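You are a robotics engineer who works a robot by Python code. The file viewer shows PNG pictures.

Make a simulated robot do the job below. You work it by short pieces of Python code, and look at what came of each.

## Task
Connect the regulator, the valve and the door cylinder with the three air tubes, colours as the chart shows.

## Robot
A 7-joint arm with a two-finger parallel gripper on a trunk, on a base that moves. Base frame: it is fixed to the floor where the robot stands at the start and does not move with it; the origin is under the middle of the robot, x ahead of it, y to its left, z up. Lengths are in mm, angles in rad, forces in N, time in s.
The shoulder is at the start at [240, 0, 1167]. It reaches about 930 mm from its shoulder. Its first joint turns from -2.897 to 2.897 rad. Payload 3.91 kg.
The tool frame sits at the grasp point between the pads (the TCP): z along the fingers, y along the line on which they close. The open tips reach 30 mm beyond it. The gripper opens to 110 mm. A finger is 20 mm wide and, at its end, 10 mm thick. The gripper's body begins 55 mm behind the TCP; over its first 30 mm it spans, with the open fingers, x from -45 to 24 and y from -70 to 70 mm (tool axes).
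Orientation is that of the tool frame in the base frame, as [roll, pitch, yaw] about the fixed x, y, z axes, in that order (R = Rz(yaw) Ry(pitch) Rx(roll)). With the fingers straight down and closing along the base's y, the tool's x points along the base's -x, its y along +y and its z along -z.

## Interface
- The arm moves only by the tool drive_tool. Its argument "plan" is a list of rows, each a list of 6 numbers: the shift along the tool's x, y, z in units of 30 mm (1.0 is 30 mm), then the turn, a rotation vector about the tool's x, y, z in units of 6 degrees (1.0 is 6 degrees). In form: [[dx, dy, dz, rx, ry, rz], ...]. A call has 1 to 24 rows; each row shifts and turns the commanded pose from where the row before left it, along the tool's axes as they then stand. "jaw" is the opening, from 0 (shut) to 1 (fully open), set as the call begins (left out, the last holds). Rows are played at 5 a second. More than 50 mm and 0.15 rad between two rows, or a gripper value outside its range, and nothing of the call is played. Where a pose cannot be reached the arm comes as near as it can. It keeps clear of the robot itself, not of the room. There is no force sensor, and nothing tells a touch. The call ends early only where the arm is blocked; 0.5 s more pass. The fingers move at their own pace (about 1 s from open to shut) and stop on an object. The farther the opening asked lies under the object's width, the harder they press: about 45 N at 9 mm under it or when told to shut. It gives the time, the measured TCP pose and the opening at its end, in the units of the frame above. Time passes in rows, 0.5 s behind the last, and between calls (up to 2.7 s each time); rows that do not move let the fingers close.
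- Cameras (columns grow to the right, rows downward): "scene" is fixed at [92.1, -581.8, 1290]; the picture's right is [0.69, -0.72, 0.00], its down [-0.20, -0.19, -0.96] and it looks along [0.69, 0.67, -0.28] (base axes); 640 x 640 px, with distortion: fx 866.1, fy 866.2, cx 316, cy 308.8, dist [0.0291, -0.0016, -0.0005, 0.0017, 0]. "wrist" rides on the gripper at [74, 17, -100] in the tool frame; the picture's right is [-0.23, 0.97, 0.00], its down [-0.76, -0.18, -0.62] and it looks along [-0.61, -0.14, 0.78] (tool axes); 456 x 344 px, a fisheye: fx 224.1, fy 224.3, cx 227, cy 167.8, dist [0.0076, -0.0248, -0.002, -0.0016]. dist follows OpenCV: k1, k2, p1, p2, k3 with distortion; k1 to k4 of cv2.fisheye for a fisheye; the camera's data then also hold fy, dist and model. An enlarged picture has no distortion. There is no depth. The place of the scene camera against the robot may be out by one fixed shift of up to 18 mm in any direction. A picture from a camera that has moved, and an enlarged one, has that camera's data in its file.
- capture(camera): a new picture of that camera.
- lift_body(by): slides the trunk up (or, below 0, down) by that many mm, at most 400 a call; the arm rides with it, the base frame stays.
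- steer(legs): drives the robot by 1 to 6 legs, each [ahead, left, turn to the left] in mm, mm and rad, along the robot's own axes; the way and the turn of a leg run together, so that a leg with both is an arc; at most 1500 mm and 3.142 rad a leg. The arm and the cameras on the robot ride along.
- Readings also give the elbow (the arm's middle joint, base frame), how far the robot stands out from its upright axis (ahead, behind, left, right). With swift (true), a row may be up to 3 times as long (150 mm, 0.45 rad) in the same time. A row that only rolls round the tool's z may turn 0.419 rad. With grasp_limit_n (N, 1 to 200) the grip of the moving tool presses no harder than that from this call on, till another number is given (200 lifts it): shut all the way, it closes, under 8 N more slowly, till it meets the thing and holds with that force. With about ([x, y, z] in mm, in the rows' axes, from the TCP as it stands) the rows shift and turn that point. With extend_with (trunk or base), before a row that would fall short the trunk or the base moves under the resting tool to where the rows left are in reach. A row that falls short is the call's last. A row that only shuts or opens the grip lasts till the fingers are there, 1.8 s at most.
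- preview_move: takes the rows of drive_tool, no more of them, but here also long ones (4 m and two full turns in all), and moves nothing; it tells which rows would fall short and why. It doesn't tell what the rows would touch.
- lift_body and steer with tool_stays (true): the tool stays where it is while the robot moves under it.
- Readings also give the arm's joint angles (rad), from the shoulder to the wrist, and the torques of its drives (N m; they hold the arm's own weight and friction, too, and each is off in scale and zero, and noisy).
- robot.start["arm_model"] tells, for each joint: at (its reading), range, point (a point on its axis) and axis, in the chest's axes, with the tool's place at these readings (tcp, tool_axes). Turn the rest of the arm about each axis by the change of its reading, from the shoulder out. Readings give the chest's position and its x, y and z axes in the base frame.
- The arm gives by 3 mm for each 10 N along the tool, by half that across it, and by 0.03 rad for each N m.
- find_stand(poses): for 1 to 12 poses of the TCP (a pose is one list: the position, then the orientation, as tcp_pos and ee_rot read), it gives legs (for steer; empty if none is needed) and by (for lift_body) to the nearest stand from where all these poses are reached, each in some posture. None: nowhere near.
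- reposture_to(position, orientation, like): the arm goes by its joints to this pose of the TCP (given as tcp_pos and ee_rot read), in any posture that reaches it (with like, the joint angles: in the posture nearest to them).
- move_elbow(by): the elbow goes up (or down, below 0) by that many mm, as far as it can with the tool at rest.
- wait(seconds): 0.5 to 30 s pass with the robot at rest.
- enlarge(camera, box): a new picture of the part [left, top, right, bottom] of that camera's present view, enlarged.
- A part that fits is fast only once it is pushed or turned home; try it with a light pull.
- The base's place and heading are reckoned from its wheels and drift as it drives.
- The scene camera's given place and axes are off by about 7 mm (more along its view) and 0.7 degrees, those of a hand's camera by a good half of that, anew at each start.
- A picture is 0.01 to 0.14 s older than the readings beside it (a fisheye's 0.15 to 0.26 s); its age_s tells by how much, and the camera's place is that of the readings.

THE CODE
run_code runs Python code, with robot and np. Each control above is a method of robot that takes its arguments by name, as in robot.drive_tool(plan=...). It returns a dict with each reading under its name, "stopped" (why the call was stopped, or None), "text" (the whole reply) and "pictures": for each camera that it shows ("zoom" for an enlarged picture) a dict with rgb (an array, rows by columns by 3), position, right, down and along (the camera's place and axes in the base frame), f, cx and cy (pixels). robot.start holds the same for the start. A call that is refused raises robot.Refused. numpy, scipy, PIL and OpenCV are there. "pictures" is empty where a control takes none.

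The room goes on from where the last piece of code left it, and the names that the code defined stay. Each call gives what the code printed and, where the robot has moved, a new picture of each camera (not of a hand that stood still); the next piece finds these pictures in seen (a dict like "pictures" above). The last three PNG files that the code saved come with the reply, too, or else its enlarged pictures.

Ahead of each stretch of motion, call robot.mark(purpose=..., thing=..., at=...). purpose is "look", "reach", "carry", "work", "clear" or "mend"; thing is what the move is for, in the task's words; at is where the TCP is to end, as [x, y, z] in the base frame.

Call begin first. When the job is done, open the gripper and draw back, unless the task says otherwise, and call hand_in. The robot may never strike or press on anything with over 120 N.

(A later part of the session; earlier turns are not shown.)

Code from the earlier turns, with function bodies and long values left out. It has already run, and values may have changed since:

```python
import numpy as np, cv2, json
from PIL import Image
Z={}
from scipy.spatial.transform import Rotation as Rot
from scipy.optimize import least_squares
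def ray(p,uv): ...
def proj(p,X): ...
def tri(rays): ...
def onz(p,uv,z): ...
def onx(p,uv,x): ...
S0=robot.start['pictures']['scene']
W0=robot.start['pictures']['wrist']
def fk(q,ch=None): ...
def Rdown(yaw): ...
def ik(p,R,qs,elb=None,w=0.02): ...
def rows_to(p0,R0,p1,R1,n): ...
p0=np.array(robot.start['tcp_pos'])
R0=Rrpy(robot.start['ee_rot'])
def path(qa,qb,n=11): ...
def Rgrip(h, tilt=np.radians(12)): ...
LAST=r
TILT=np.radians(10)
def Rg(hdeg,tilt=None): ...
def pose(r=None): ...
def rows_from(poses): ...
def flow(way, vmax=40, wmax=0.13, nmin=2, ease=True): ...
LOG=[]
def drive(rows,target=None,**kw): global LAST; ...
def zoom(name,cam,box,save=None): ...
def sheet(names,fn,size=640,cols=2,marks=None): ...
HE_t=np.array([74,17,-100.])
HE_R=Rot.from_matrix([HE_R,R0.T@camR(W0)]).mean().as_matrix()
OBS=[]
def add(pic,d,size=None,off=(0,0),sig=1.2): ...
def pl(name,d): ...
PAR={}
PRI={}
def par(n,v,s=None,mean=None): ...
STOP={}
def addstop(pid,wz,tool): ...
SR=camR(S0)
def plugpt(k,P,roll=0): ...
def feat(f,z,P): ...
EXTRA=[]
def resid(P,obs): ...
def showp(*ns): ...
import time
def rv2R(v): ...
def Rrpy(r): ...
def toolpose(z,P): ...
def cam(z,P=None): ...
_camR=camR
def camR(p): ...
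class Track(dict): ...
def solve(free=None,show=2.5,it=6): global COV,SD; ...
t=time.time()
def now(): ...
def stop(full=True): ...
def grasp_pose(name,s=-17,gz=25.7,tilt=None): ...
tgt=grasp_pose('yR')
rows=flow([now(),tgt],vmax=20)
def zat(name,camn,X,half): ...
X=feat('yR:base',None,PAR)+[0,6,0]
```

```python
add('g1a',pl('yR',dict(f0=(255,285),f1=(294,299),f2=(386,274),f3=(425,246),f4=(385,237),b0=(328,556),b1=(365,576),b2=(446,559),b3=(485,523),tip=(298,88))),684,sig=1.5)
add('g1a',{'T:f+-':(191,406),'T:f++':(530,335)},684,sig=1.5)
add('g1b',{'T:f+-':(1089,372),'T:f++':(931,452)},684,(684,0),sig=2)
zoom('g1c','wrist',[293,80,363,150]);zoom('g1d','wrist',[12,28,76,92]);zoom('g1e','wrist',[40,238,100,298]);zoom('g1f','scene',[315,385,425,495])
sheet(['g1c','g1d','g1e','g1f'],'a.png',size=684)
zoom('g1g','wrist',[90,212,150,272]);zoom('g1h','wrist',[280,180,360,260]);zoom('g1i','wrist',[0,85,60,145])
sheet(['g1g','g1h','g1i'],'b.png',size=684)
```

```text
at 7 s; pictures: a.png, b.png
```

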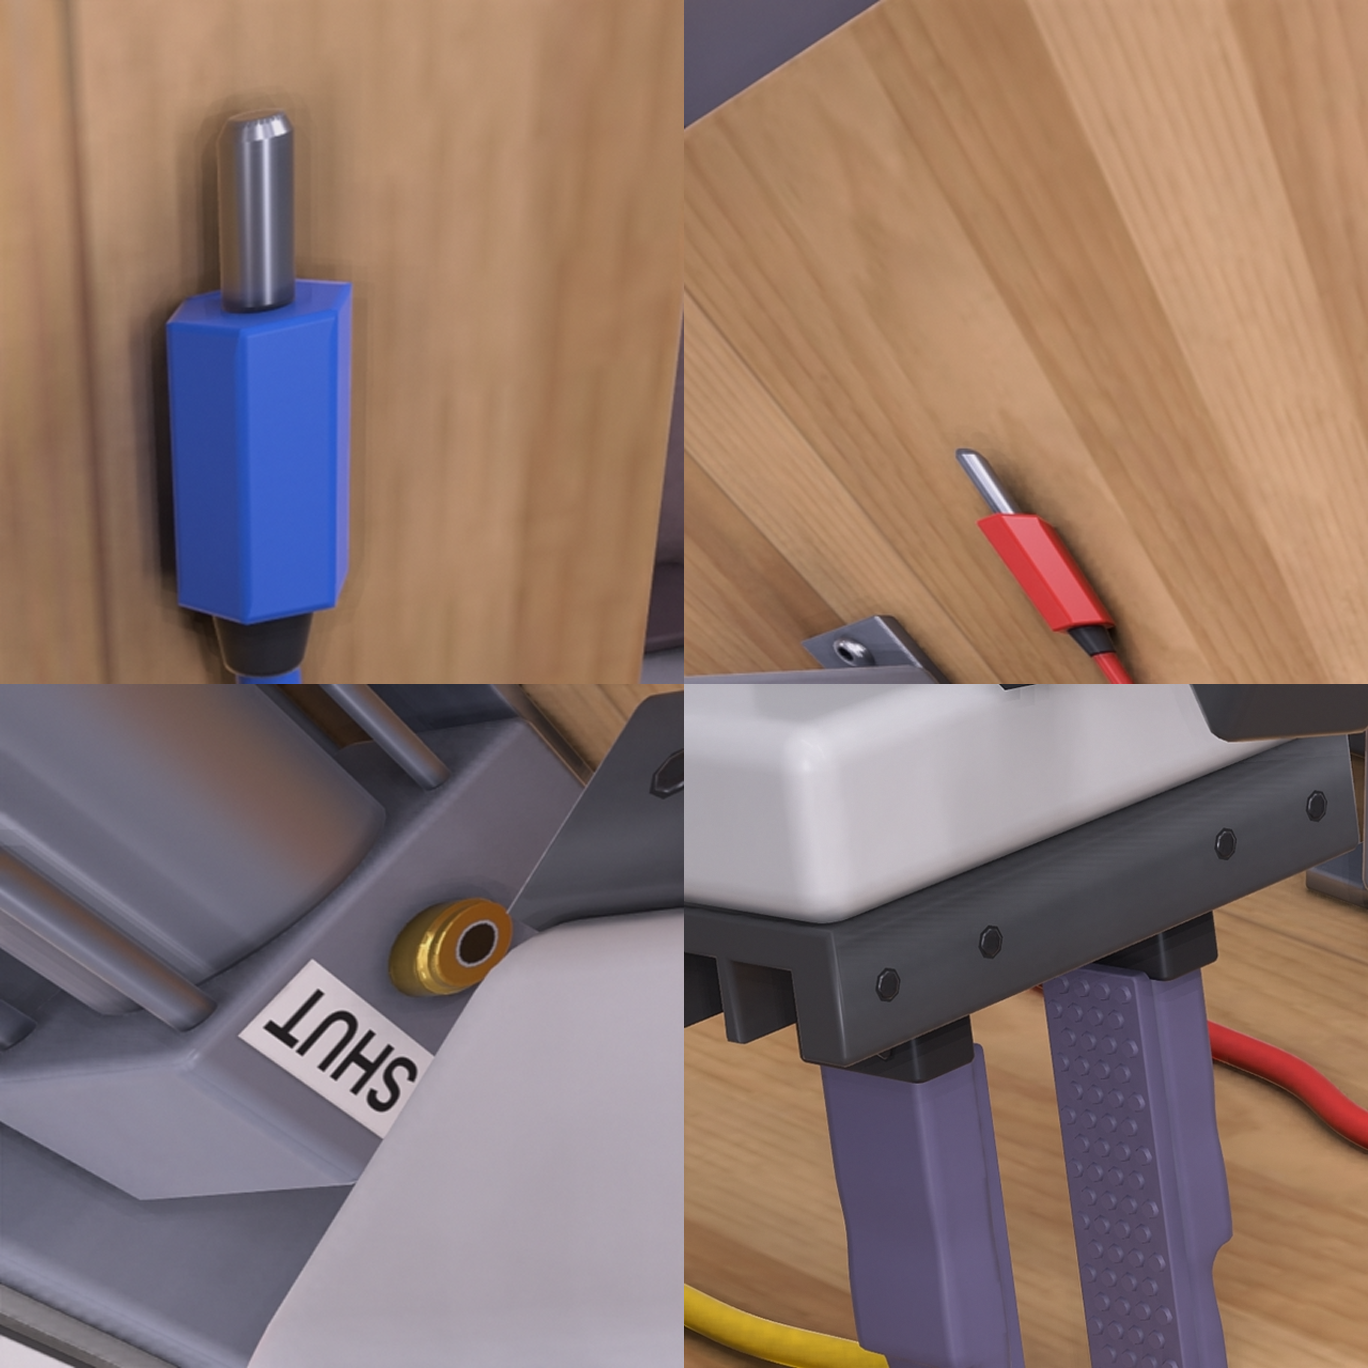

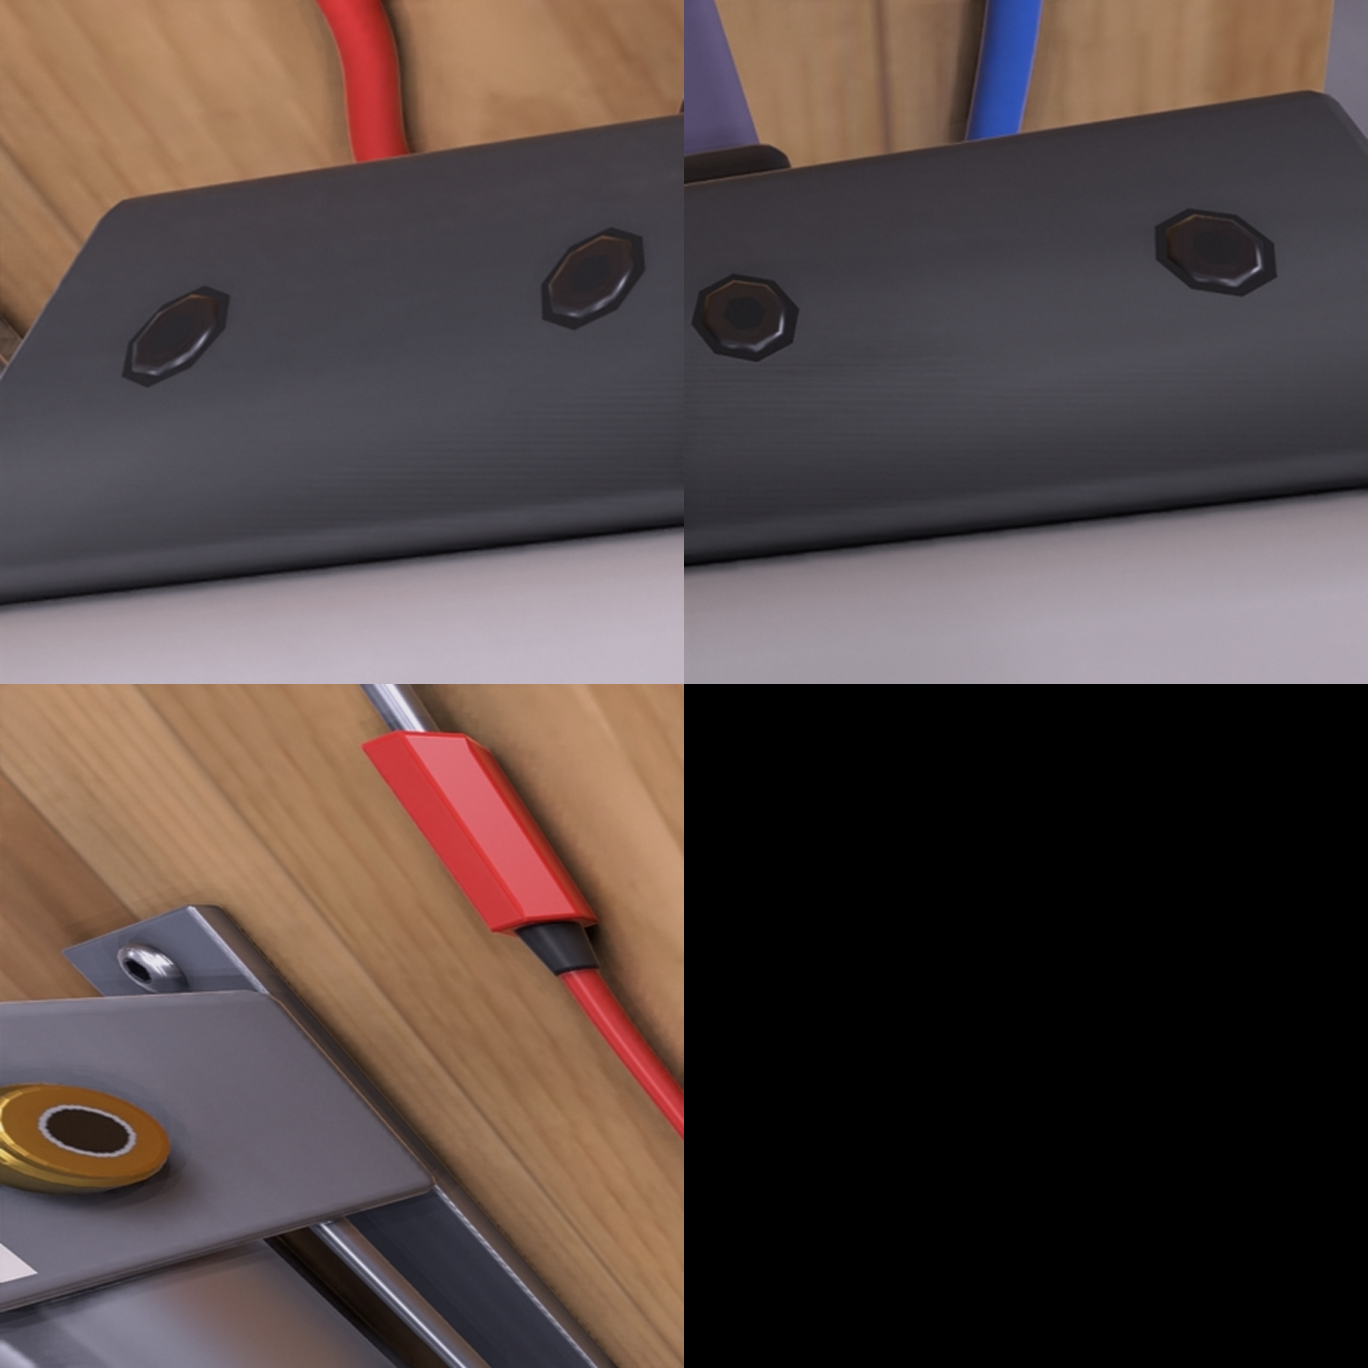

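```python
add('g1c',pl('bR',dict(f0=(167,322),f1=(245,335),f2=(337,314),f3=(351,283),b0=(179,605),b1=(247,623),b2=(335,606),b3=(349,571),tip=(257,116))),684,sig=1.5)
add('g1d',{'rR:tip':(964,452),'screwR':(845,652)},684,(684,0))
add('g1i',{'rR:f1':(362,745),'rR:f2':(402,733),'rR:f3':(468,739),'rR:b1':(493,932),'rR:b2':(524,922),'rR:b3':(590,920),'OPEN':(87,1131),'screwR':(134,968),'lObl':(37,1273)},684,(0,684),sig=1.5)
add('g1e',dict(SHUT=(477,943),lStr=(238,1036),lSbr=(313,959)),684,(0,684))
add('p2',dict(SHUT=(279,269),lStl=(244,112),lStr=(390,155),lSbr=(388,219),lSbl=(242,174)))
add('g1f',{'T:s+a':(888,984),'T:s+b':(990,942),'T:s-b':(1225,843),'T:s-a':(1316,805)},684,(684,684))
add('g1g',{'T:s-a':(176,336),'T:s-b':(593,279)},684,sig=2.5)
add('g1h',{'T:s+b':(745,318),'T:s+a':(1216,252)},684,(684,0),sig=2.5)
OBS[:]=[o for o in OBS if o[1] not in('lStl','lSbl')]
solve();showp(*PAR)
t,R=now();print('plug in tool',R.T@(feat('yR:base',None,PAR)-t),'tip corner z',(t+R@[-10,0,30])[2])
```

```text
rms 1.26 last step 0.0779
  big h1e rR:tip [6.533 0.745]
  big w3 lOtr [3.234 0.322]
  big h1i T:f+- [5.114 1.284]
  big g1a yR:f2 [-3.751  3.034]
  big g1b T:f+- [ -6.277 -10.766]
  big g1b T:f++ [-0.735 -9.909]
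  big g1i rR:f2 [-4.078  0.737]
  big g1i rR:b3 [-6.926 -0.728]
  big g1f T:s+a [-1.75  -6.397]
  big g1f T:s+b [-1.379 -7.614]
  big g1f T:s-b [-2.165 -7.63 ]
  big g1f T:s-a [-2.326 -8.012]
sc [-7.741 -3.615 -2.201  0.01   0.011  0.001] +- [2.481 2.086 1.37  0.002 0.002 0.002]
he [ 5.619  2.307 -4.737 -0.003  0.005  0.001] +- [0.442 0.22  0.593 0.001 0.002 0.002]
odo [ 0.319 -1.049  0.007] +- [1.147 1.76  0.002]
dims [ 7.896 27.68  15.881] +- [0.049 0.119 0.112]
screw [ 23.124  45.599  25.01  -63.893] +- [0.256 0.212 0.135 0.509]
fing [ 9.807  0.823 30.077] +- [0.116 0.108 0.396]
bench [884.912] +- [0.676]
yR [ 637.436 -138.45     0.183   -1.617   -0.001] +- [0.445 0.461 0.212 0.004 0.006]
bR [ 568.086 -129.027   -0.002   -1.606   -0.005] +- [0.488 0.489 0.225 0.004 0.005]
rR [ 764.688 -243.144   -0.185   -1.627   -0.014] +- [0.691 0.642 0.245 0.009 0.006]
st0 [ 0.007 -0.024 -0.102 -0.001 -0.     0.001] +- [0.594 0.595 0.572 0.002 0.002 0.002]
st1 [-0.706 -0.767 -0.606 -0.006  0.002 -0.005] +- [0.429 0.429 0.383 0.001 0.001 0.001]
OPEN [ 822.847 -200.432  925.353] +- [0.957 0.681 0.709]
screwR [ 853.134 -232.074  885.826] +- [1.069 0.748 0.774]
lOtr [ 833.014 -218.219  950.396] +- [1.022 0.739 0.719]
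lObr [ 833.131 -218.331  937.447] +- [1.038 0.737 0.739]
lOtl [ 834.968 -182.     949.828] +- [1.115 0.731 0.77 ]
lObl [ 833.535 -182.646  937.802] +- [1.014 0.687 0.71 ]
OUT [834.191 224.256 925.995] +- [3.571 3.982 2.298]
A [834.037 132.493 924.66 ] +- [3.193 3.127 2.001]
P [832.989  92.997 924.698] +- [3.039 2.807 1.877]
B [831.512  53.148 924.63 ] +- [2.897 2.517 1.763]
screwReg [865.075 189.604 885.63 ] +- [3.712 3.787 2.416]
st2 [ 0.716  0.789  0.73   0.006 -0.002  0.005] +- [0.43  0.431 0.476 0.001 0.001 0.001]
SHUT [820.403 -46.249 928.842] +- [5.712 3.901 2.764]
lStr [836.945 -59.598 950.732] +- [2.827 1.724 1.212]
lSbr [836.502 -59.85  937.913] +- [3.27  2.003 1.471]
plug in tool [20.217  1.029 30.374] tip corner z 880.3256092846335
at 7 s; pictures: none, as the robot has not moved
```

```python
X=feat('yR:base',None,PAR)+[0,6,0]
old=Z['g1a']
for b0 in range(170,190):
    pass
print({k:old[k] for k in('f','cx','cy','position','age_s')})
print({k:Z['g1c'][k] for k in('f','cx','cy','position','age_s')})
w=robot.capture(camera='wrist');print(w['text']);w=w['pictures']['wrist']
a=cv2.cvtColor(Z['W2']['rgb'],cv2.COLOR_RGB2GRAY).astype(np.float32);b=cv2.cvtColor(w['rgb'],cv2.COLOR_RGB2GRAY).astype(np.float32)
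for (x,y) in [(323,115),(222,120),(45,62),(70,268)]:
    A=a[y-24:y+24,x-24:x+24];B=b[y-24:y+24,x-24:x+24]
    M=np.eye(2,3,dtype=np.float32);cc,M=cv2.findTransformECC(A,B,M,cv2.MOTION_TRANSLATION);print((x,y),cc,M[:,2])
print(w['position'],Z['W2']['position'])
```

```text
{'f': 1063.2, 'cx': 258.8, 'cy': 435.5, 'position': array([ 619.1, -169. , 1022.5]), 'age_s': 0.236}
{'f': 1035.8, 'cx': -314.9, 'cy': 518.8, 'position': array([ 619.1, -169. , 1022.5]), 'age_s': 0.236}
taken
(323, 115) 0.9999017410281362 [ 0.001 -0.029]
(222, 120) 0.9999277151369075 [0.002 0.006]
(45, 62) 0.999893976689841 [-0.007  0.009]
(70, 268) 0.9999443188559053 [0.004 0.001]
[ 619.1 -169.  1022.5] [ 619.1 -169.  1022.5]
at 7 s; pictures: none, as the robot has not moved
```

```python
r=robot.wait(seconds=0.5);print(r['text'])
w=robot.capture(camera='wrist')['pictures']['wrist']
b=cv2.cvtColor(w['rgb'],cv2.COLOR_RGB2GRAY).astype(np.float32)
for (x,y) in [(323,115),(222,120),(45,62),(70,268)]:
    A=a[y-24:y+24,x-24:x+24];B=b[y-24:y+24,x-24:x+24]
    M=np.eye(2,3,dtype=np.float32);cc,M=cv2.findTransformECC(A,B,M,cv2.MOTION_TRANSLATION);print((x,y),cc,M[:,2])
print(w['position'],Z['W2']['position'])
zz=robot.enlarge(camera='scene',box=[315,385,425,495])['pictures']['zoom']
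A=cv2.cvtColor(Z['g1f']['rgb'],cv2.COLOR_RGB2GRAY).astype(np.float32)[100:330,150:600];B=cv2.cvtColor(zz['rgb'],cv2.COLOR_RGB2GRAY).astype(np.float32)[100:330,150:600]
M=np.eye(2,3,dtype=np.float32);print(cv2.findTransformECC(A,B,M,cv2.MOTION_TRANSLATION))
```

```text
time_s: 7.3
tcp_pos: [639.2, -113.9, 910.7]
ee_rot: [3.142, -0.177, -1.617]
gripper_width: 31.3
joint angles: [-1.257, 1.461, 1.66, 2.126, 1.592, 1.424, 0.745]
joint torques: [-0.08, 13.84, -5.77, -0.78, 0.36, 0.06, 0.04]
elbow: [383.6, 179.0, 1122.6]
trunk travel left (down, up): [-682.0, 0.0]
robot x, y, heading: [-2.2, -150.4, -0.005]
stands out: [697.0, 340.0, 398.0, 340.0]
chest position: [139.3, -152.4, 1166.7]
chest axes: [[1.0, -0.0042, 0.0005], [0.0042, 1.0, 0.0001], [-0.0005, -0.0001, 1.0]]
(323, 115) 0.9903732273174003 [1.762 1.001]
(222, 120) 0.9929261448885952 [0.17  0.809]
(45, 62) 0.9954360655069027 [-1.781  0.534]
(70, 268) 0.9473305442007971 [-1.03  1.45]
[ 619.1 -169.  1022.6] [ 619.1 -169.  1022.5]
(0.99887831248492, array([[ 1.   ,  0.   , -0.205],
       [ 0.   ,  1.   , -0.164]], dtype=float32))
at 7 s; pictures: scene, wrist, 046_zoom.png
```

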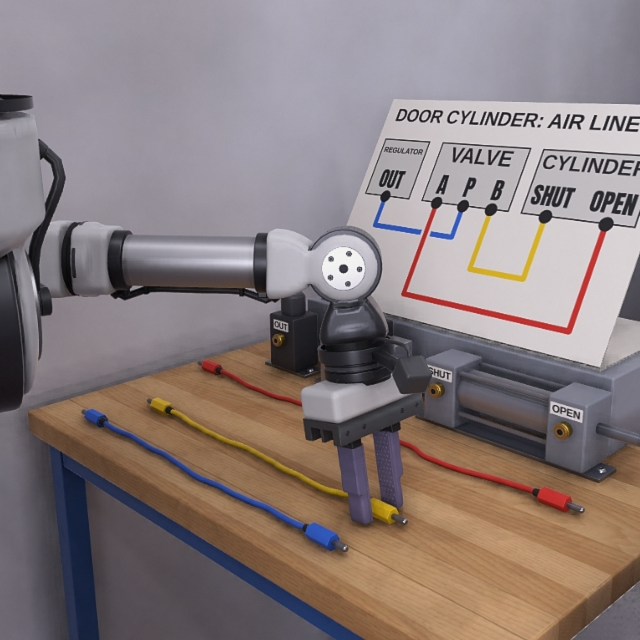

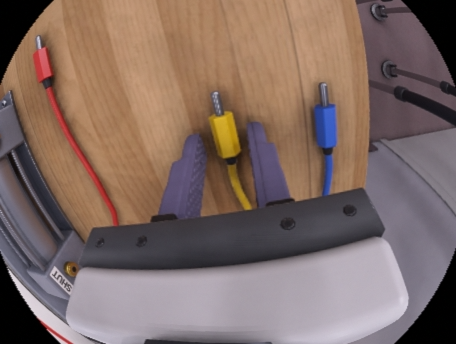

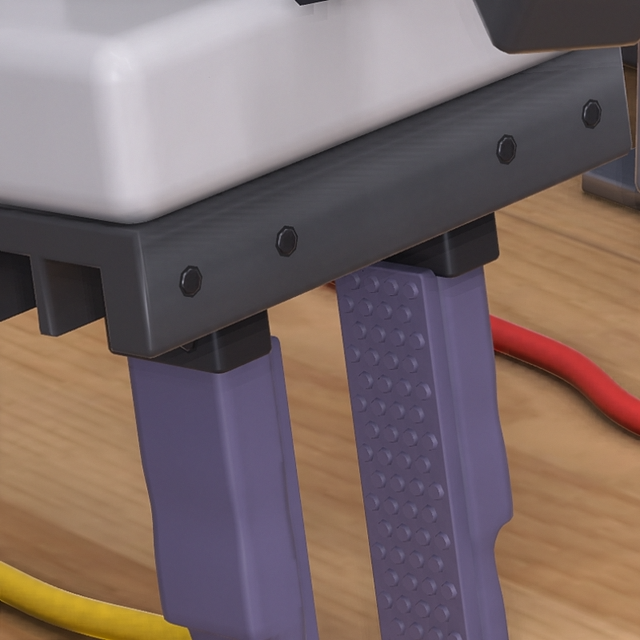

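```python
LAST=r
def loosen(pid,newpid):
    STOP[newpid]=STOP[pid];par('st%d'%newpid,np.zeros(6),[4,4,4,.02,.02,.02])
    for k,z in Z.items():
        if z.get('cam')=='wrist' and z.get('pid')==pid: z['pid']=newpid
loosen(1,101);loosen(2,102)
stop()
def gray(z): return cv2.cvtColor(z['rgb'],cv2.COLOR_RGB2GRAY).astype(np.float32)
def transfer(a,b,hw=22,sr=40):
    A=Z[a]['rgb'].astype(np.float32);B=Z[b]['rgb'].astype(np.float32)
    pad=hw+sr+60;A=cv2.copyMakeBorder(A,pad,pad,pad,pad,cv2.BORDER_REPLICATE);B=cv2.copyMakeBorder(B,pad,pad,pad,pad,cv2.BORDER_REPLICATE)
    for o in [o for o in OBS if o[0]==a]:
        _,f,u,v,s=o
        ub=(u-Z[a]['cx'])/Z[a]['f']*Z[b]['f']+Z[b]['cx'];vb=(v-Z[a]['cy'])/Z[a]['f']*Z[b]['f']+Z[b]['cy']
        T=cv2.getRectSubPix(A,(2*hw+1,2*hw+1),(u+pad,v+pad));ub=int(round(ub));vb=int(round(vb))
        S=B[vb+pad-hw-sr:vb+pad+hw+sr+1,ub+pad-hw-sr:ub+pad+hw+sr+1]
        m=cv2.matchTemplate(S,T,cv2.TM_SQDIFF);j,i=np.unravel_index(m.argmin(),m.shape)
        if min(i,j)==0 or max(i,j)==2*sr: print('lost',f);continue
        di=(m[j,i-1]-m[j,i+1])/(2*(m[j,i-1]+m[j,i+1]-2*m[j,i]));dj=(m[j-1,i]-m[j+1,i])/(2*(m[j-1,i]+m[j+1,i]-2*m[j,i]))
        OBS.append((b,f,ub+i-sr+di,vb+j-sr+dj,s))
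    OBS[:]=[o for o in OBS if o[0]!=a]
zat('g2a','wrist',X,45);zoom('g2c','wrist',[293,80,363,150]);zoom('g2d','wrist',[12,28,76,92]);zoom('g2e','wrist',[40,238,100,298]);zoom('g2i','wrist',[0,85,60,145])
for a_,b_ in [('g1a','g2a'),('g1c','g2c'),('g1d','g2d'),('g1e','g2e'),('g1i','g2i')]: transfer(a_,b_)
solve(it=10);showp(*PAR)
t,R=now();print('plug in tool',R.T@(feat('yR:base',None,PAR)-t),'tip corner z',(t+R@[-10,0,30])[2])
sheet(['g2a'],'a.png',size=684,cols=1)
```

```text
stop 2 camera-derived minus read [-0.901 -0.652  0.402] [0.029 0.192 0.001]
rms 0.65 last step 0.0007
  big g2d rR:tip [3.23  0.274]
  big g2i rR:b3 [-4.732 -0.663]
sc [-10.384  -2.308  -3.994   0.012   0.008  -0.002] +- [2.548 2.116 1.394 0.002 0.002 0.003]
he [ 6.157  1.99  -4.558 -0.004  0.001 -0.003] +- [0.449 0.224 0.588 0.001 0.002 0.002]
odo [-0.273  1.297  0.001] +- [1.18  1.82  0.003]
dims [ 7.939 27.813 15.914] +- [0.049 0.121 0.112]
screw [ 23.199  45.675  25.052 -63.985] +- [0.254 0.215 0.136 0.504]
fing [ 9.672  0.866 30.073] +- [0.113 0.107 0.396]
bench [886.622] +- [0.691]
yR [ 636.589 -139.359   -0.009   -1.619    0.002] +- [0.525 0.517 0.212 0.004 0.006]
bR [ 566.868 -129.818    0.017   -1.609   -0.001] +- [0.563 0.548 0.225 0.004 0.005]
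rR [ 763.042 -244.398   -0.011   -1.634   -0.013] +- [0.758 0.685 0.246 0.009 0.006]
st0 [-0.006  0.029 -0.154 -0.001  0.    -0.   ] +- [0.594 0.595 0.572 0.002 0.002 0.002]
st1 [-0.263  0.222 -0.103 -0.     0.    -0.   ] +- [0.514 0.484 0.41  0.002 0.002 0.002]
OPEN [ 820.93  -201.981  927.42 ] +- [1.008 0.73  0.725]
screwR [ 851.374 -233.4    887.724] +- [1.12  0.792 0.788]
lOtr [ 830.102 -220.193  952.606] +- [1.09  0.799 0.746]
lObr [ 830.473 -220.159  939.611] +- [1.099 0.794 0.762]
lOtl [ 832.104 -184.206  952.312] +- [1.177 0.8   0.802]
lObl [ 831.668 -184.29   939.834] +- [1.063 0.739 0.727]
OUT [833.242 221.138 928.986] +- [3.597 3.992 2.305]
A [832.886 129.765 927.441] +- [3.218 3.14  2.007]
P [831.749  90.427 927.384] +- [3.064 2.821 1.884]
B [830.177  50.729 927.222] +- [2.922 2.531 1.768]
screwReg [864.111 186.626 888.738] +- [3.739 3.798 2.42 ]
st2 [ 0.324 -0.185  0.247  0.001 -0.     0.   ] +- [0.508 0.481 0.489 0.002 0.001 0.002]
SHUT [821.478 -46.367 929.859] +- [6.105 4.164 2.904]
lStr [837.023 -60.454 952.251] +- [2.884 1.768 1.221]
lSbr [836.925 -60.474 939.295] +- [3.372 2.072 1.491]
st101 [-1.325 -3.08   1.418  0.001  0.003 -0.011] +- [0.577 0.61  0.502 0.004 0.003 0.002]
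st102 [ 0. -0.  0.  0.  0.  0.] +- [4.   4.   4.   0.02 0.02 0.02]
plug in tool [20.349  1.319 28.544] tip corner z 879.8604561003921
at 7 s; pictures: a.png
```

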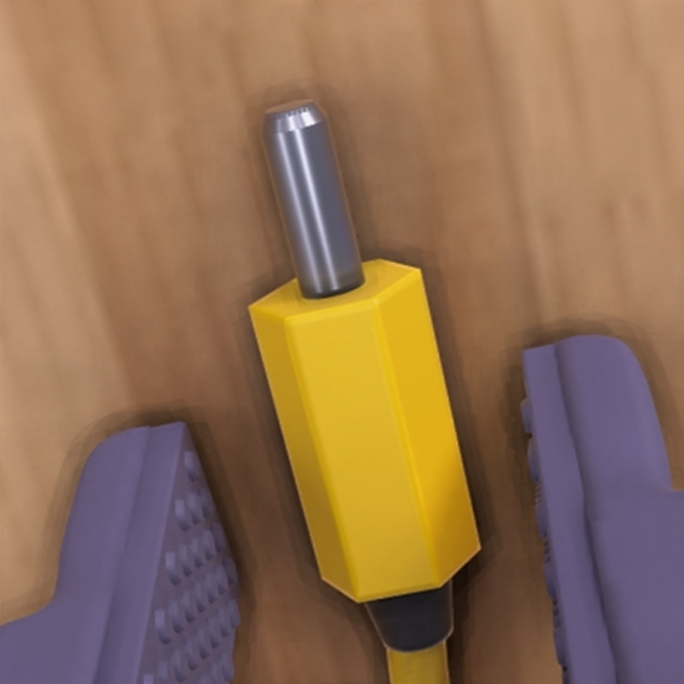

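```python
Z6=[0.]*6
t,R=now()
d=R.T@np.array([0,0,0.5])+[1.0,1.0,0]
drive([[float(d[0]/30),float(d[1]/30),float(d[2]/30),0,0,0]]+[Z6]*4,jaw=0.0);stop()
zat('c1a','wrist',X,45);zat('c1b','scene',X+[0,0,10],54)
sheet(['c1a','c1b'],'a.png',size=684)
```

```text
tcp [ 638.4 -115.1  912.7] rot [3.142, -0.168, -1.617] w 14.5 elbow [386.8, 176.5, 1125.0] q [-1.253, 1.464, 1.662, 2.131, 1.595, 1.426, 0.738] 
 tau [1.58, 13.51, -7.4, -0.03, 0.02, -0.48, 0.05] chest [139.5, -152.2, 1166.6] t 8.4
stop 3 camera-derived minus read [ 0.23  -0.748 -1.397] [ 0.043  0.232 -0.063]
at 8 s; pictures: scene, wrist, a.png
```

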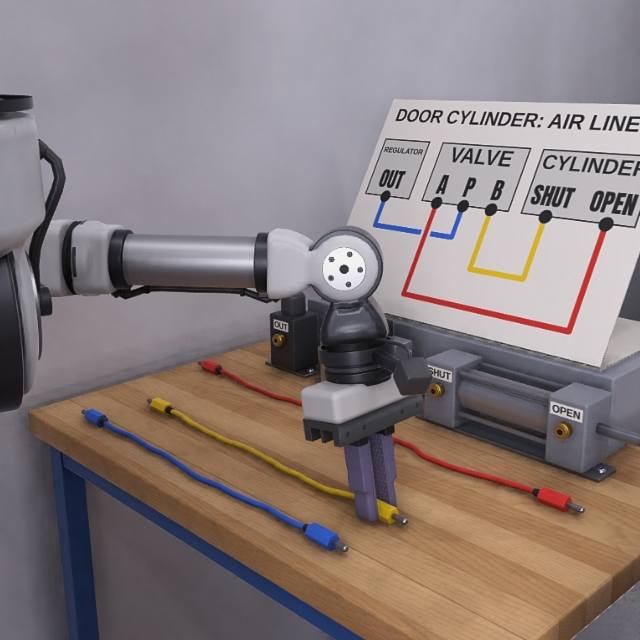

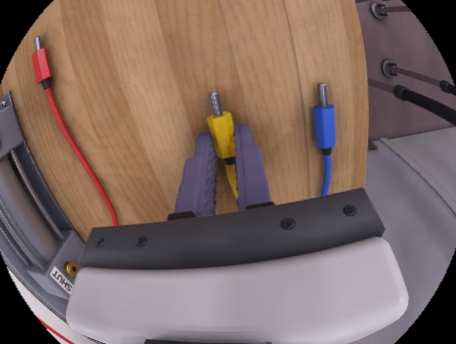

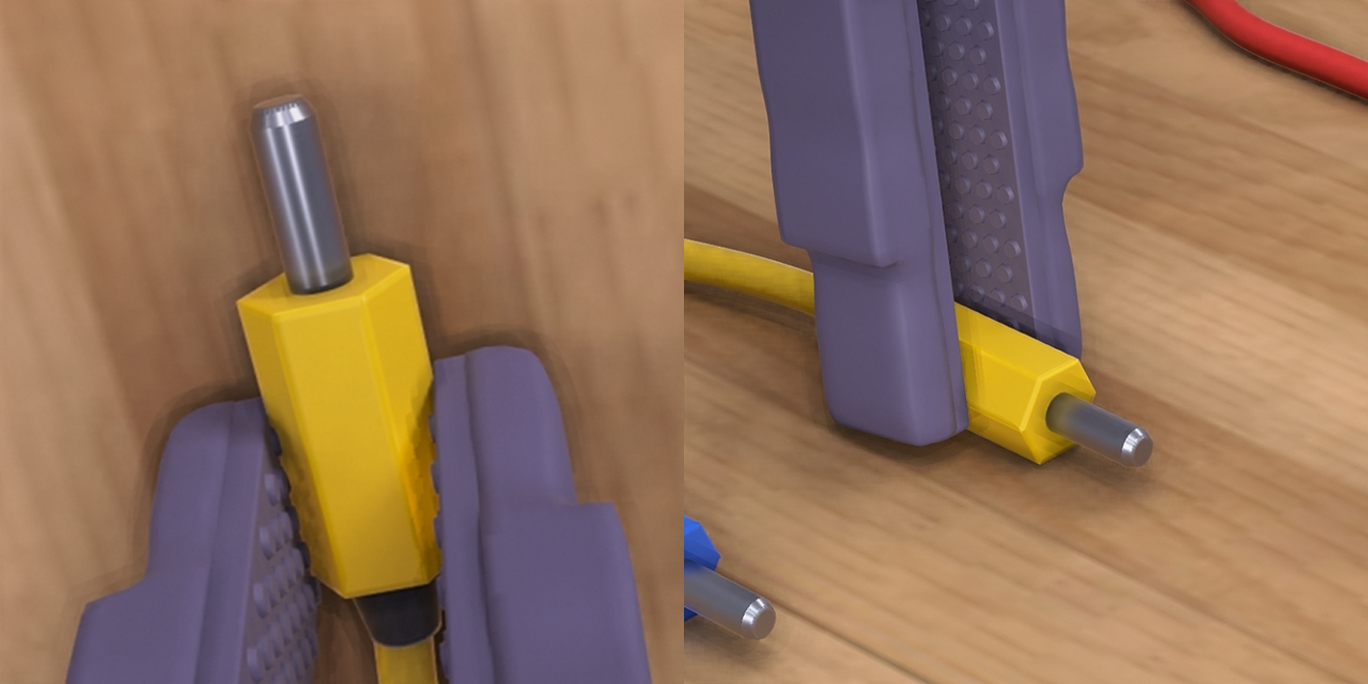

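```python
def inhand(n,init=None): par(n,[19,0,29,0,-TILT,0] if init is None else init,[8,1.0,4,.4,.15,.04])
inhand('yH')
add('c1a',pl('yH',dict(f0=(236,301),f1=(274,317),f2=(364,297),f3=(409,264),f4=(369,253),b1=(344,598),b2=(427,585),tip=(278,102))),684,sig=1.5)
add('c1b',pl('yH',dict(f1=(1078,359),f2=(1045,376),f3=(1024,430),f4=(1040,464),f0=(1097,393),tip=(1141,449))),684,(684,0),sig=2)
PORTS=['OUT','A','P','B','SHUT','OPEN']
par('row',[827,927.4,-0.047],[20,10,.05])
def rowc(P):
    x,z,h=P['row'];return [v for n in PORTS for v in(((P[n][0]-x)*np.cos(h)+P[n][1]*np.sin(h))/0.7,(P[n][2]-z)/0.4)]
EXTRA[:]=[rowc]
solve();showp('yH','row',*PORTS,'st3')
def hand_for(port,held,gap,dz=0,dy=0):
    # tool pose that puts the held spigot's tip `gap` mm before the port's mouth, on its axis
    v=PAR[held];h=PAR['row'][2];a=np.array([np.cos(h),np.sin(h),0]);l=np.array([-a[1],a[0],0])
    Rp=Rrpy(v[3:]);ax=Rp[:,0];tip=v[:3]+ax*PAR['dims'][2]
    R=Rg(np.degrees(h));b=R@ax
    R=rv2R(np.cross(b,a))@R
    return PAR[port]-a*gap+[0,0,dz]+l*dy-R@tip,R
tgt=hand_for('SHUT','yH',14);t,R=now()
mid1=(t+[6,3,28],Rg(-88));mid2=(tgt[0]+[-42,-8,8],Rg(-22))
rows=flow([(t,R),mid1,mid2,tgt],vmax=28,wmax=0.13)+[Z6]*2;print(len(rows),tgt[0])
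print(robot.preview_move(plan=rows[:24])['text'])
```

```text
rms 0.65 last step 0.0019
  big g2d rR:tip [3.284 0.33 ]
  big g2i rR:b3 [-4.77  -0.624]
yH [20.482  0.198 28.1   -0.006 -0.158  0.009] +- [0.322 0.137 0.713 0.014 0.012 0.006]
row [828.178 927.555  -0.035] +- [1.268 0.785 0.005]
OUT [835.992 223.567 927.599] +- [2.003 2.119 0.876]
A [832.788 129.28  927.56 ] +- [1.711 1.627 0.853]
P [831.46   89.83  927.593] +- [1.6   1.451 0.843]
B [829.907  50.181 927.497] +- [1.498 1.292 0.834]
SHUT [826.574 -42.993 927.545] +- [1.32  1.    0.811]
OPEN [ 821.09  -201.932  927.535] +- [0.947 0.678 0.701]
st3 [-0.343  0.192 -0.338  0.     0.    -0.   ] +- [0.509 0.45  0.503 0.002 0.002 0.002]
17 [772.092 -41.096 952.074]
every row is in reach
at 8 s; pictures: scene, wrist
```

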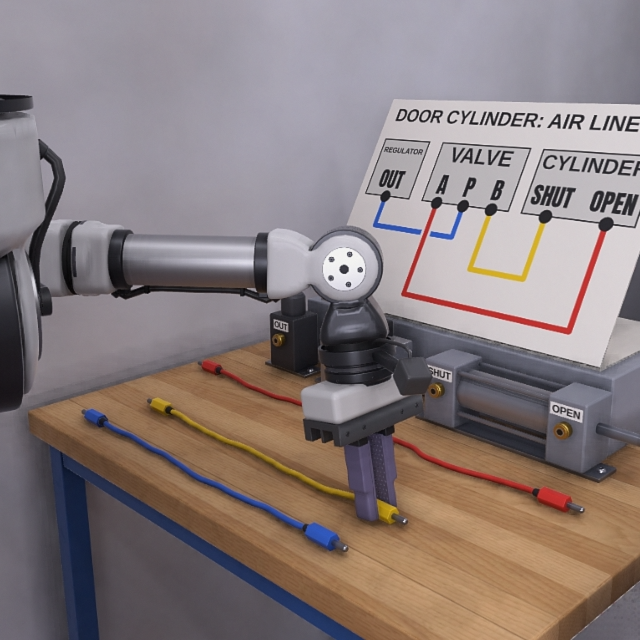

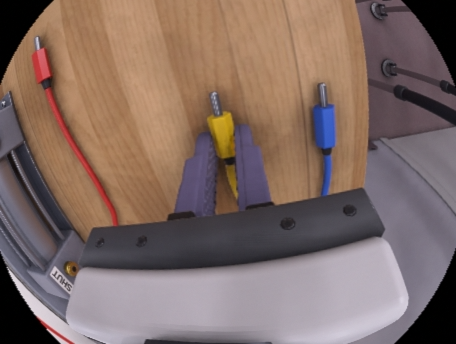

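```python
robot.mark(purpose='carry',thing='yellow air tube to the SHUT port',at=[float(x) for x in tgt[0]])
drive(rows,tgt);stop()
def look(n,port,hw=45,hs=54,back=12):
    X=PAR[port]+[-back,0,0]
    zat(n+'a','wrist',X,hw);zat(n+'b','scene',X,hs);sheet([n+'a',n+'b'],'a.png',size=684)
look('i1','SHUT',hw=50)
```

```text
tcp [773.3 -39.7 950.4] rot [3.136, -0.164, -0.026] w 14.4 elbow [436.2, 152.4, 1153.7] q [-1.107, 1.531, 1.581, 1.761, 1.705, 1.433, -0.641] 
 tau [0.46, 17.4, -9.13, -0.28, 0.1, -0.22, 0.06] chest [138.0, -151.5, 1169.7] t 11.9
 off target [ 1.208  1.396 -1.674] [-0.33  -0.34  -0.033]
stop 4 camera-derived minus read [-0.172 -2.552  0.369] [-0.034  0.012  0.095]
at 12 s; pictures: scene, wrist, a.png
```

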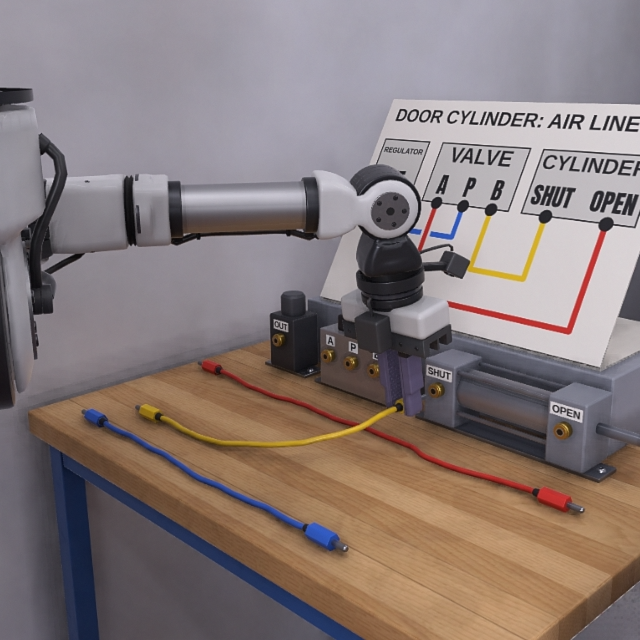

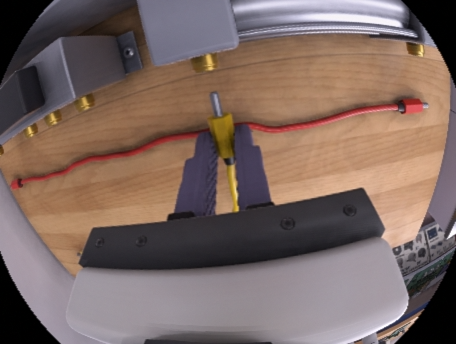

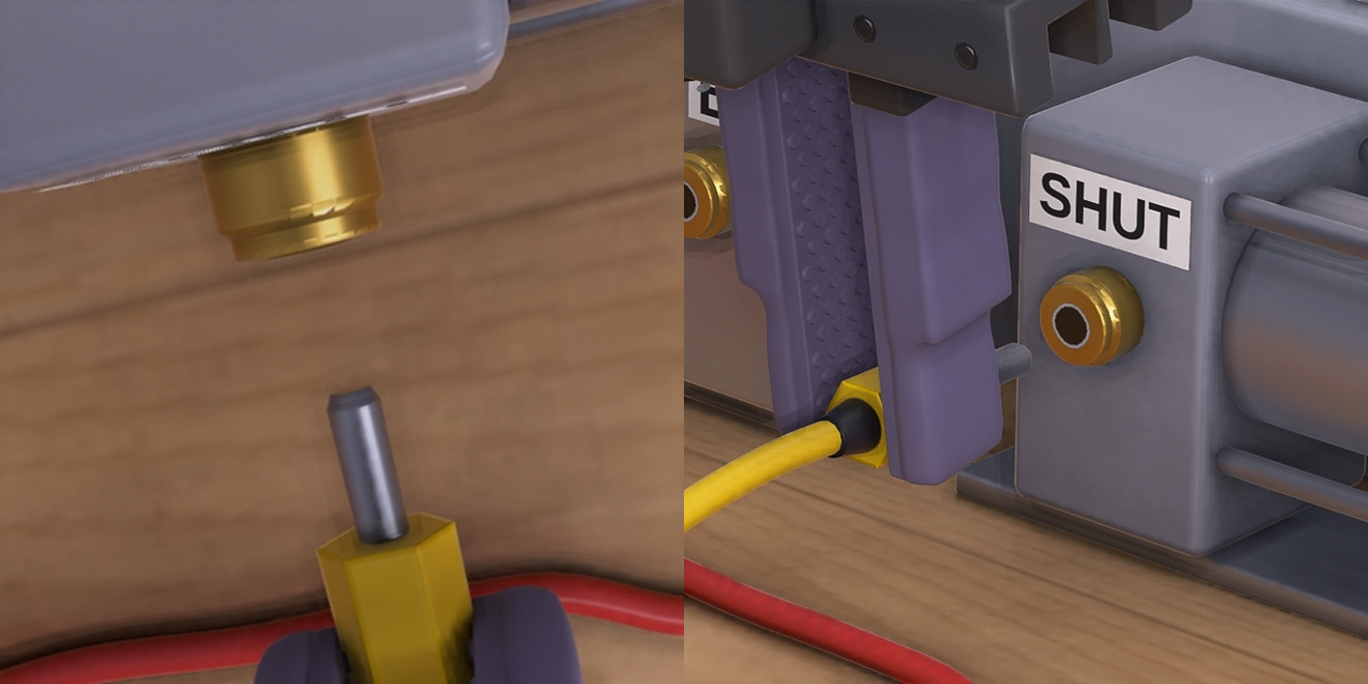

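```python
zoom('i1c','wrist',[180,50,244,114]);zoom('i1d','wrist',[72,40,142,110]);zoom('i1e','wrist',[385,40,455,120]);zoom('i1f','wrist',[0,85,75,160])
sheet(['i1c','i1d','i1e','i1f'],'a.png',size=684)
Z['i1b2']=Z['i1b']
im=Z['i1b']['rgb'][200:460,200:460];Image.fromarray(cv2.resize(im,(1040,1040),interpolation=cv2.INTER_CUBIC)).save('b.png')
zoom('i1g','scene',[345,300,455,410]);sheet(['i1g'],'c.png',size=960,cols=1)
```

```text
at 12 s; pictures: a.png, b.png, c.png
```

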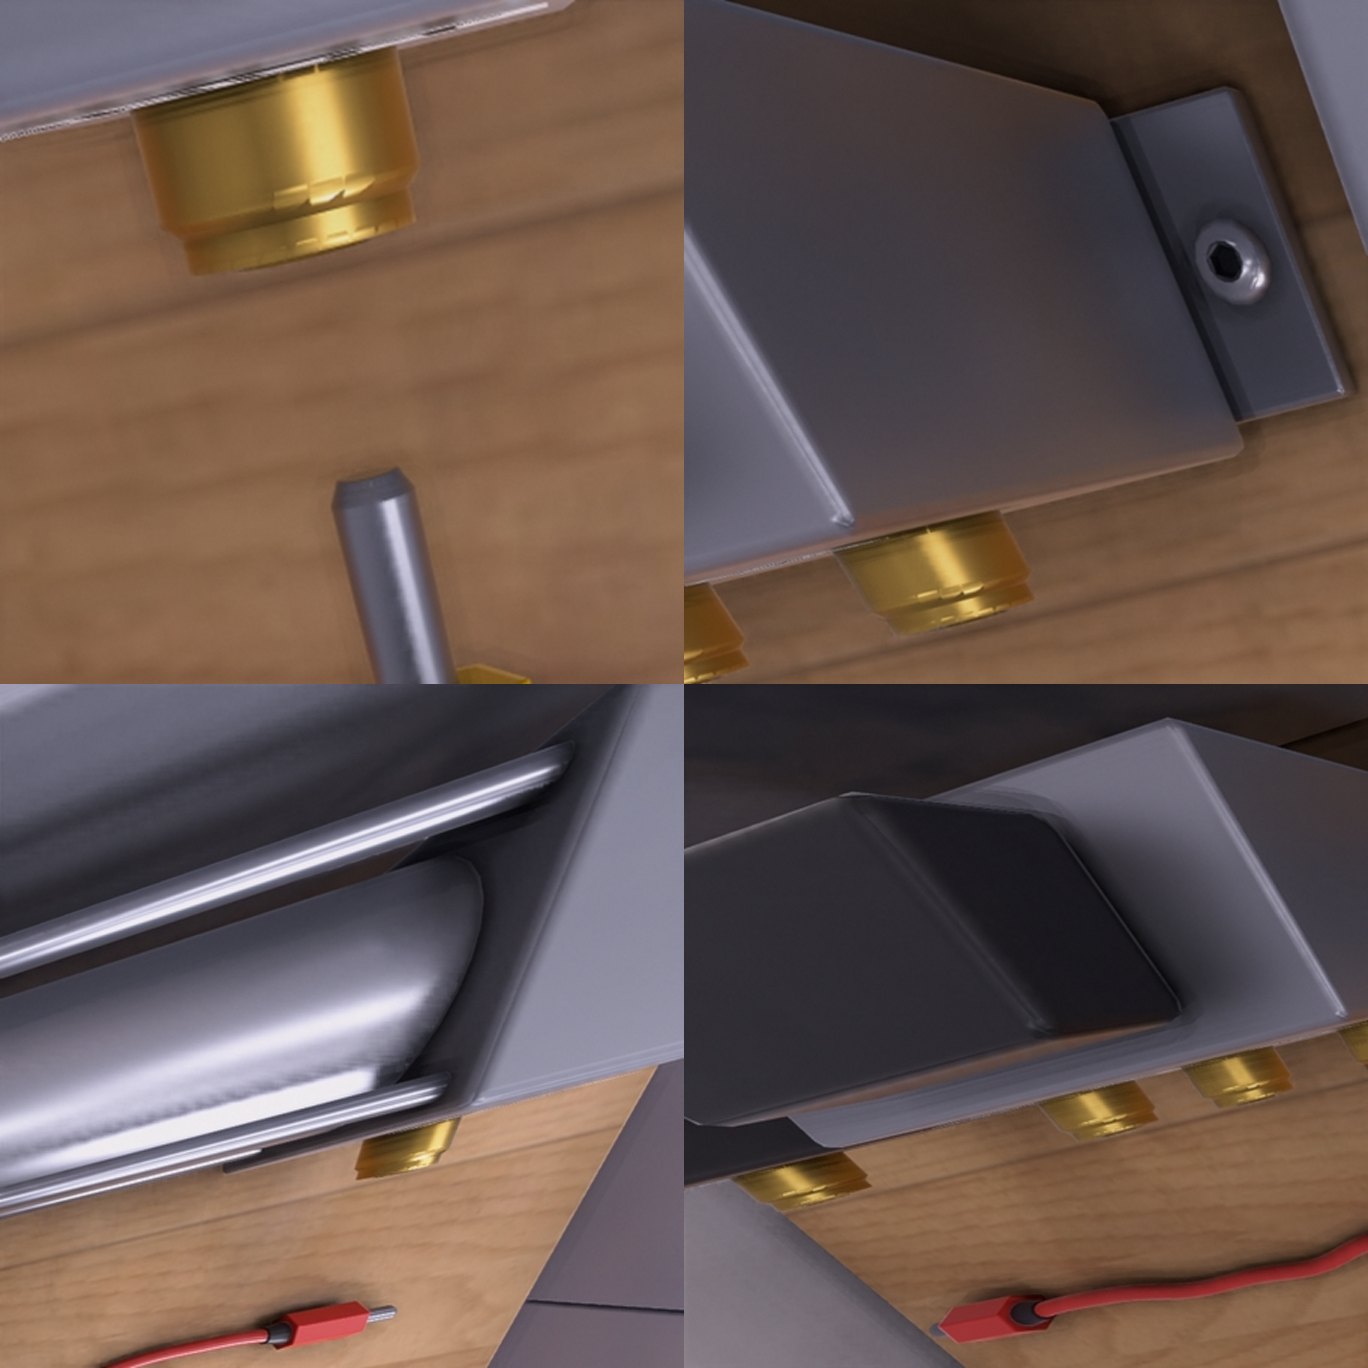

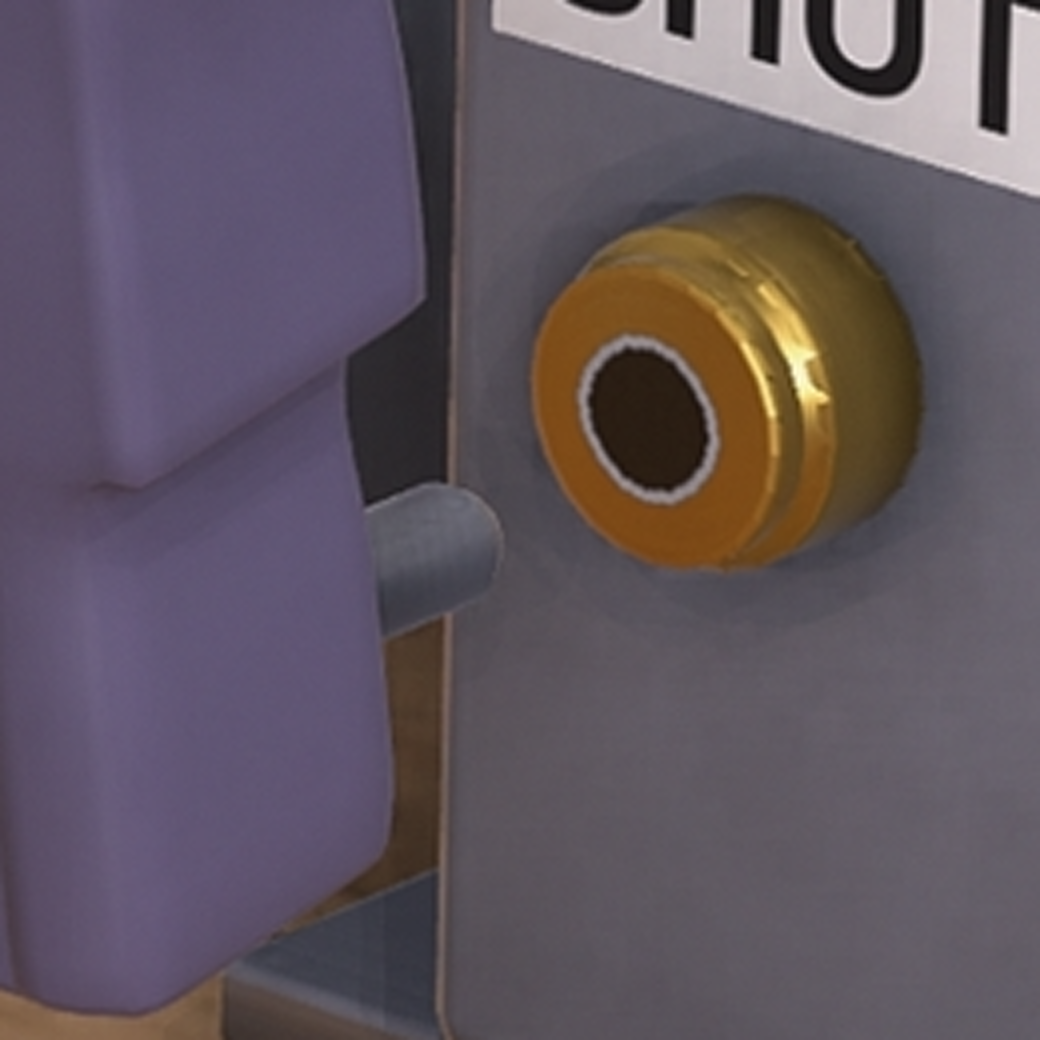

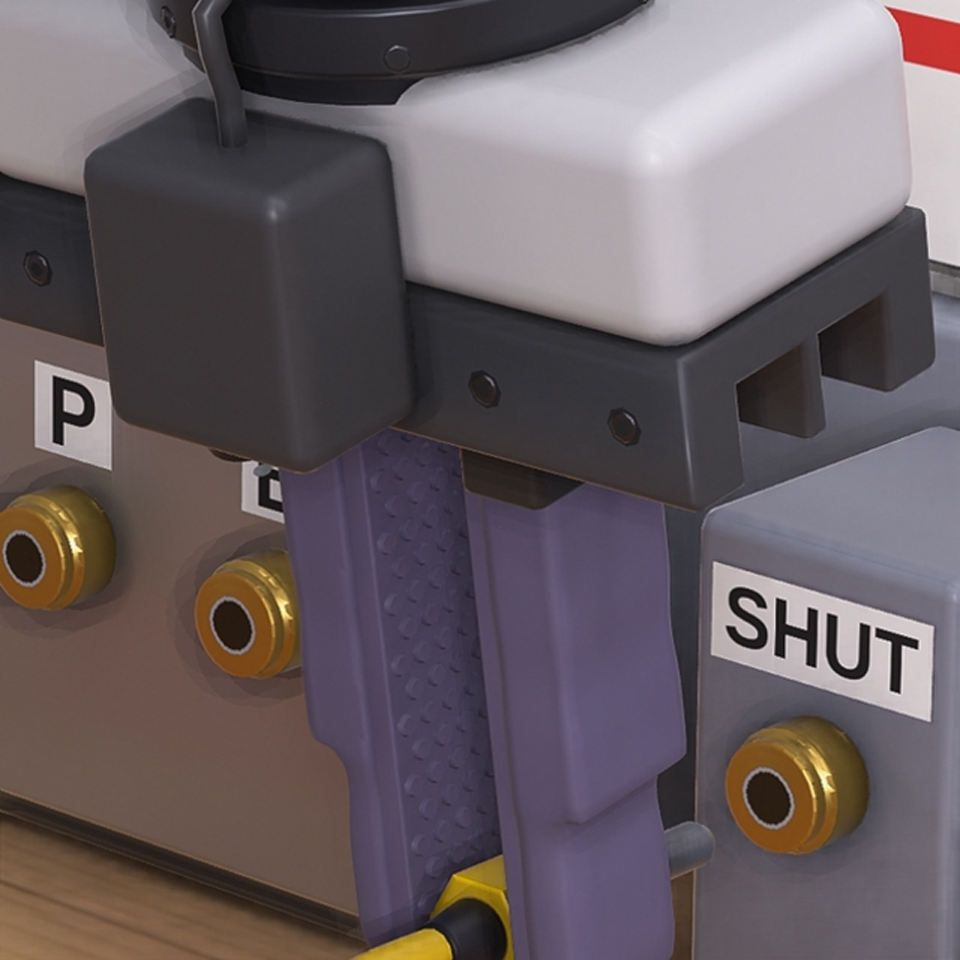

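```python
_feat=feat
def feat(f,z,P):
    if f.startswith('T:r'):
        k=f[2:];x,a,b,zz=P['screw'];t,R=toolpose(z,P);return t+R@np.array([-x,(1 if k[1]=='+' else -1)*(a if k[2]=='a' else b),zz])
    return _feat(f,z,P)
inhand('yH2',PAR['yH'].copy())
add('i1c',{'SHUT':(305,248),'yH2:tip':(367,473)},684,sig=1.5)
add('i1d',dict(screwV=(1222,263),B=(965,616)),684,(684,0),sig=1.5)
add('i1e',{'OPEN':(398,1170),'rR:tip':(396,1312)},684,(0,684),sig=1.5)
add('i1f',dict(P=(1257,1097),A=(1118,1131),OUT=(825,1198)),684,(684,684),sig=1.5)
add('p2',dict(screwV=(124,330)))
add('i1a',pl('yH2',dict(f0=(317,550),f1=(348,564),f2=(421,547),f3=(456,522),f4=(424,511),tip=(350,391))),684,sig=1.5)
add('i1b',{'yH2:tip':(200+467/4,200+536/4),'SHUT':(200+649/4,200+420/4)},sig=1.0)
add('i1b',pl('yH2',dict(b1=(841,381),b2=(873,388),b4=(880,467))),684,(684,0),sig=3)
add('i1g',{'T:r-b':(484,388),'T:r-a':(624,426),'T:r+b':(37,267)},960)
solve(it=8);showp('sc','he','dims','bench','yH','yH2','row',*PORTS,'st1','st2','st3','st4')
def offset(port,held):
    h=PAR['row'][2];F=Rrpy([0,0,h]);z={'pid':len(LOG)}
    tip=feat(held+':tip',z,PAR);ax=F.T@(tip-feat(held+':base',z,PAR))/PAR['dims'][2]
    o=F.T@(tip-PAR[port]);print('tip - mouth (along,left,up)',o,' axis yaw,pitch-up deg',np.degrees(ax[1:]));return o
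offset('SHUT','yH2')
def overlay(names,fn,held=None,ports=(),size=684):
    ims=[]
    for n in names:
        z=Z[n];s=size/z['rgb'].shape[1];im=cv2.resize(z['rgb'],(size,size),interpolation=cv2.INTER_CUBIC).copy();c=cam(z)
        def poly(X,col):
            uv=(proj(c,X)+.5)*s-.5;cv2.polylines(im,[np.round(uv*16).astype(np.int32)],True,col,1,cv2.LINE_AA,4)
        th=np.linspace(0,2*np.pi,40)
        def circ(C,a,r,col):
            u=np.cross(a,[0,0,1]);u/=np.linalg.norm(u);v=np.cross(a,u);poly(C+r*(np.outer(np.cos(th),u)+np.outer(np.sin(th),v)),col)
        h=PAR['row'][2];a=np.array([np.cos(h),np.sin(h),0])
        for p in ports: circ(PAR[p],a,3.6,(0,255,0));circ(PAR[p],a,7.5,(0,255,0))
        for hd in ([held] if isinstance(held,str) else held or []):
            tip=feat(hd+':tip',z,PAR);b=feat(hd+':base',z,PAR);ax=(tip-b)/np.linalg.norm(tip-b)
            circ(tip,ax,2.2,(0,255,255));circ(tip-1.3*ax,ax,3,(0,255,255));circ(b,ax,3,(0,255,255))
            for k in 'fb': poly(np.array([feat(hd+':%s%d'%(k,i),z,PAR) for i in range(6)]),(255,0,255))
        ims.append(im)
    Image.fromarray(np.hstack(ims)).save(fn)
overlay(['i1a','i1b'],'a.png','yH2',['SHUT'])
```

```text
rms 23.73 last step 0.0006
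  big g2d rR:tip [3.185 0.339]
  big g2i rR:b3 [-4.871 -0.668]
  big i1g T:r-b [-213.845  -52.   ]
  big i1g T:r-a [-390.543 -100.043]
  big i1g T:r+b [296.362  86.476]
sc [-10.228  -1.524  -4.221   0.012   0.008  -0.003] +- [1.956 1.778 1.155 0.001 0.001 0.002]
he [ 5.785  1.921 -4.233 -0.003  0.001 -0.003] +- [0.361 0.194 0.545 0.001 0.002 0.002]
dims [ 7.935 27.819 15.901] +- [0.042 0.107 0.088]
bench [886.769] +- [0.606]
yH [20.309  0.116 28.144 -0.006 -0.156  0.009] +- [0.315 0.136 0.704 0.014 0.012 0.006]
yH2 [20.464  0.474 27.341  0.001 -0.171  0.006] +- [0.218 0.13  0.54  0.02  0.009 0.008]
row [829.485 927.308  -0.038] +- [0.646 0.647 0.003]
OUT [838.129 225.314 927.216] +- [0.978 1.187 0.727]
A [834.439 130.464 927.315] +- [0.814 0.907 0.706]
P [832.965  90.703 927.321] +- [0.756 0.807 0.697]
B [831.525  51.049 927.183] +- [0.654 0.68  0.679]
SHUT [827.721 -42.61  927.363] +- [0.551 0.5   0.618]
OPEN [ 821.825 -201.737  927.451] +- [0.632 0.558 0.603]
st1 [-0.126  0.004  0.391 -0.     0.    -0.001] +- [0.486 0.429 0.356 0.002 0.002 0.002]
st2 [ 0.822 -0.169  0.689  0.001 -0.001 -0.   ] +- [0.421 0.381 0.38  0.002 0.001 0.001]
st3 [-0.214  0.2   -0.152  0.     0.    -0.   ] +- [0.501 0.434 0.498 0.002 0.002 0.002]
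st4 [-0.442 -0.017 -1.061  0.001 -0.001  0.001] +- [0.49  0.447 0.414 0.001 0.002 0.002]
tip - mouth (along,left,up) [-14.399  -0.616  -1.558]  axis yaw,pitch-up deg [ 0.418 -0.362]
at 12 s; pictures: a.png
```

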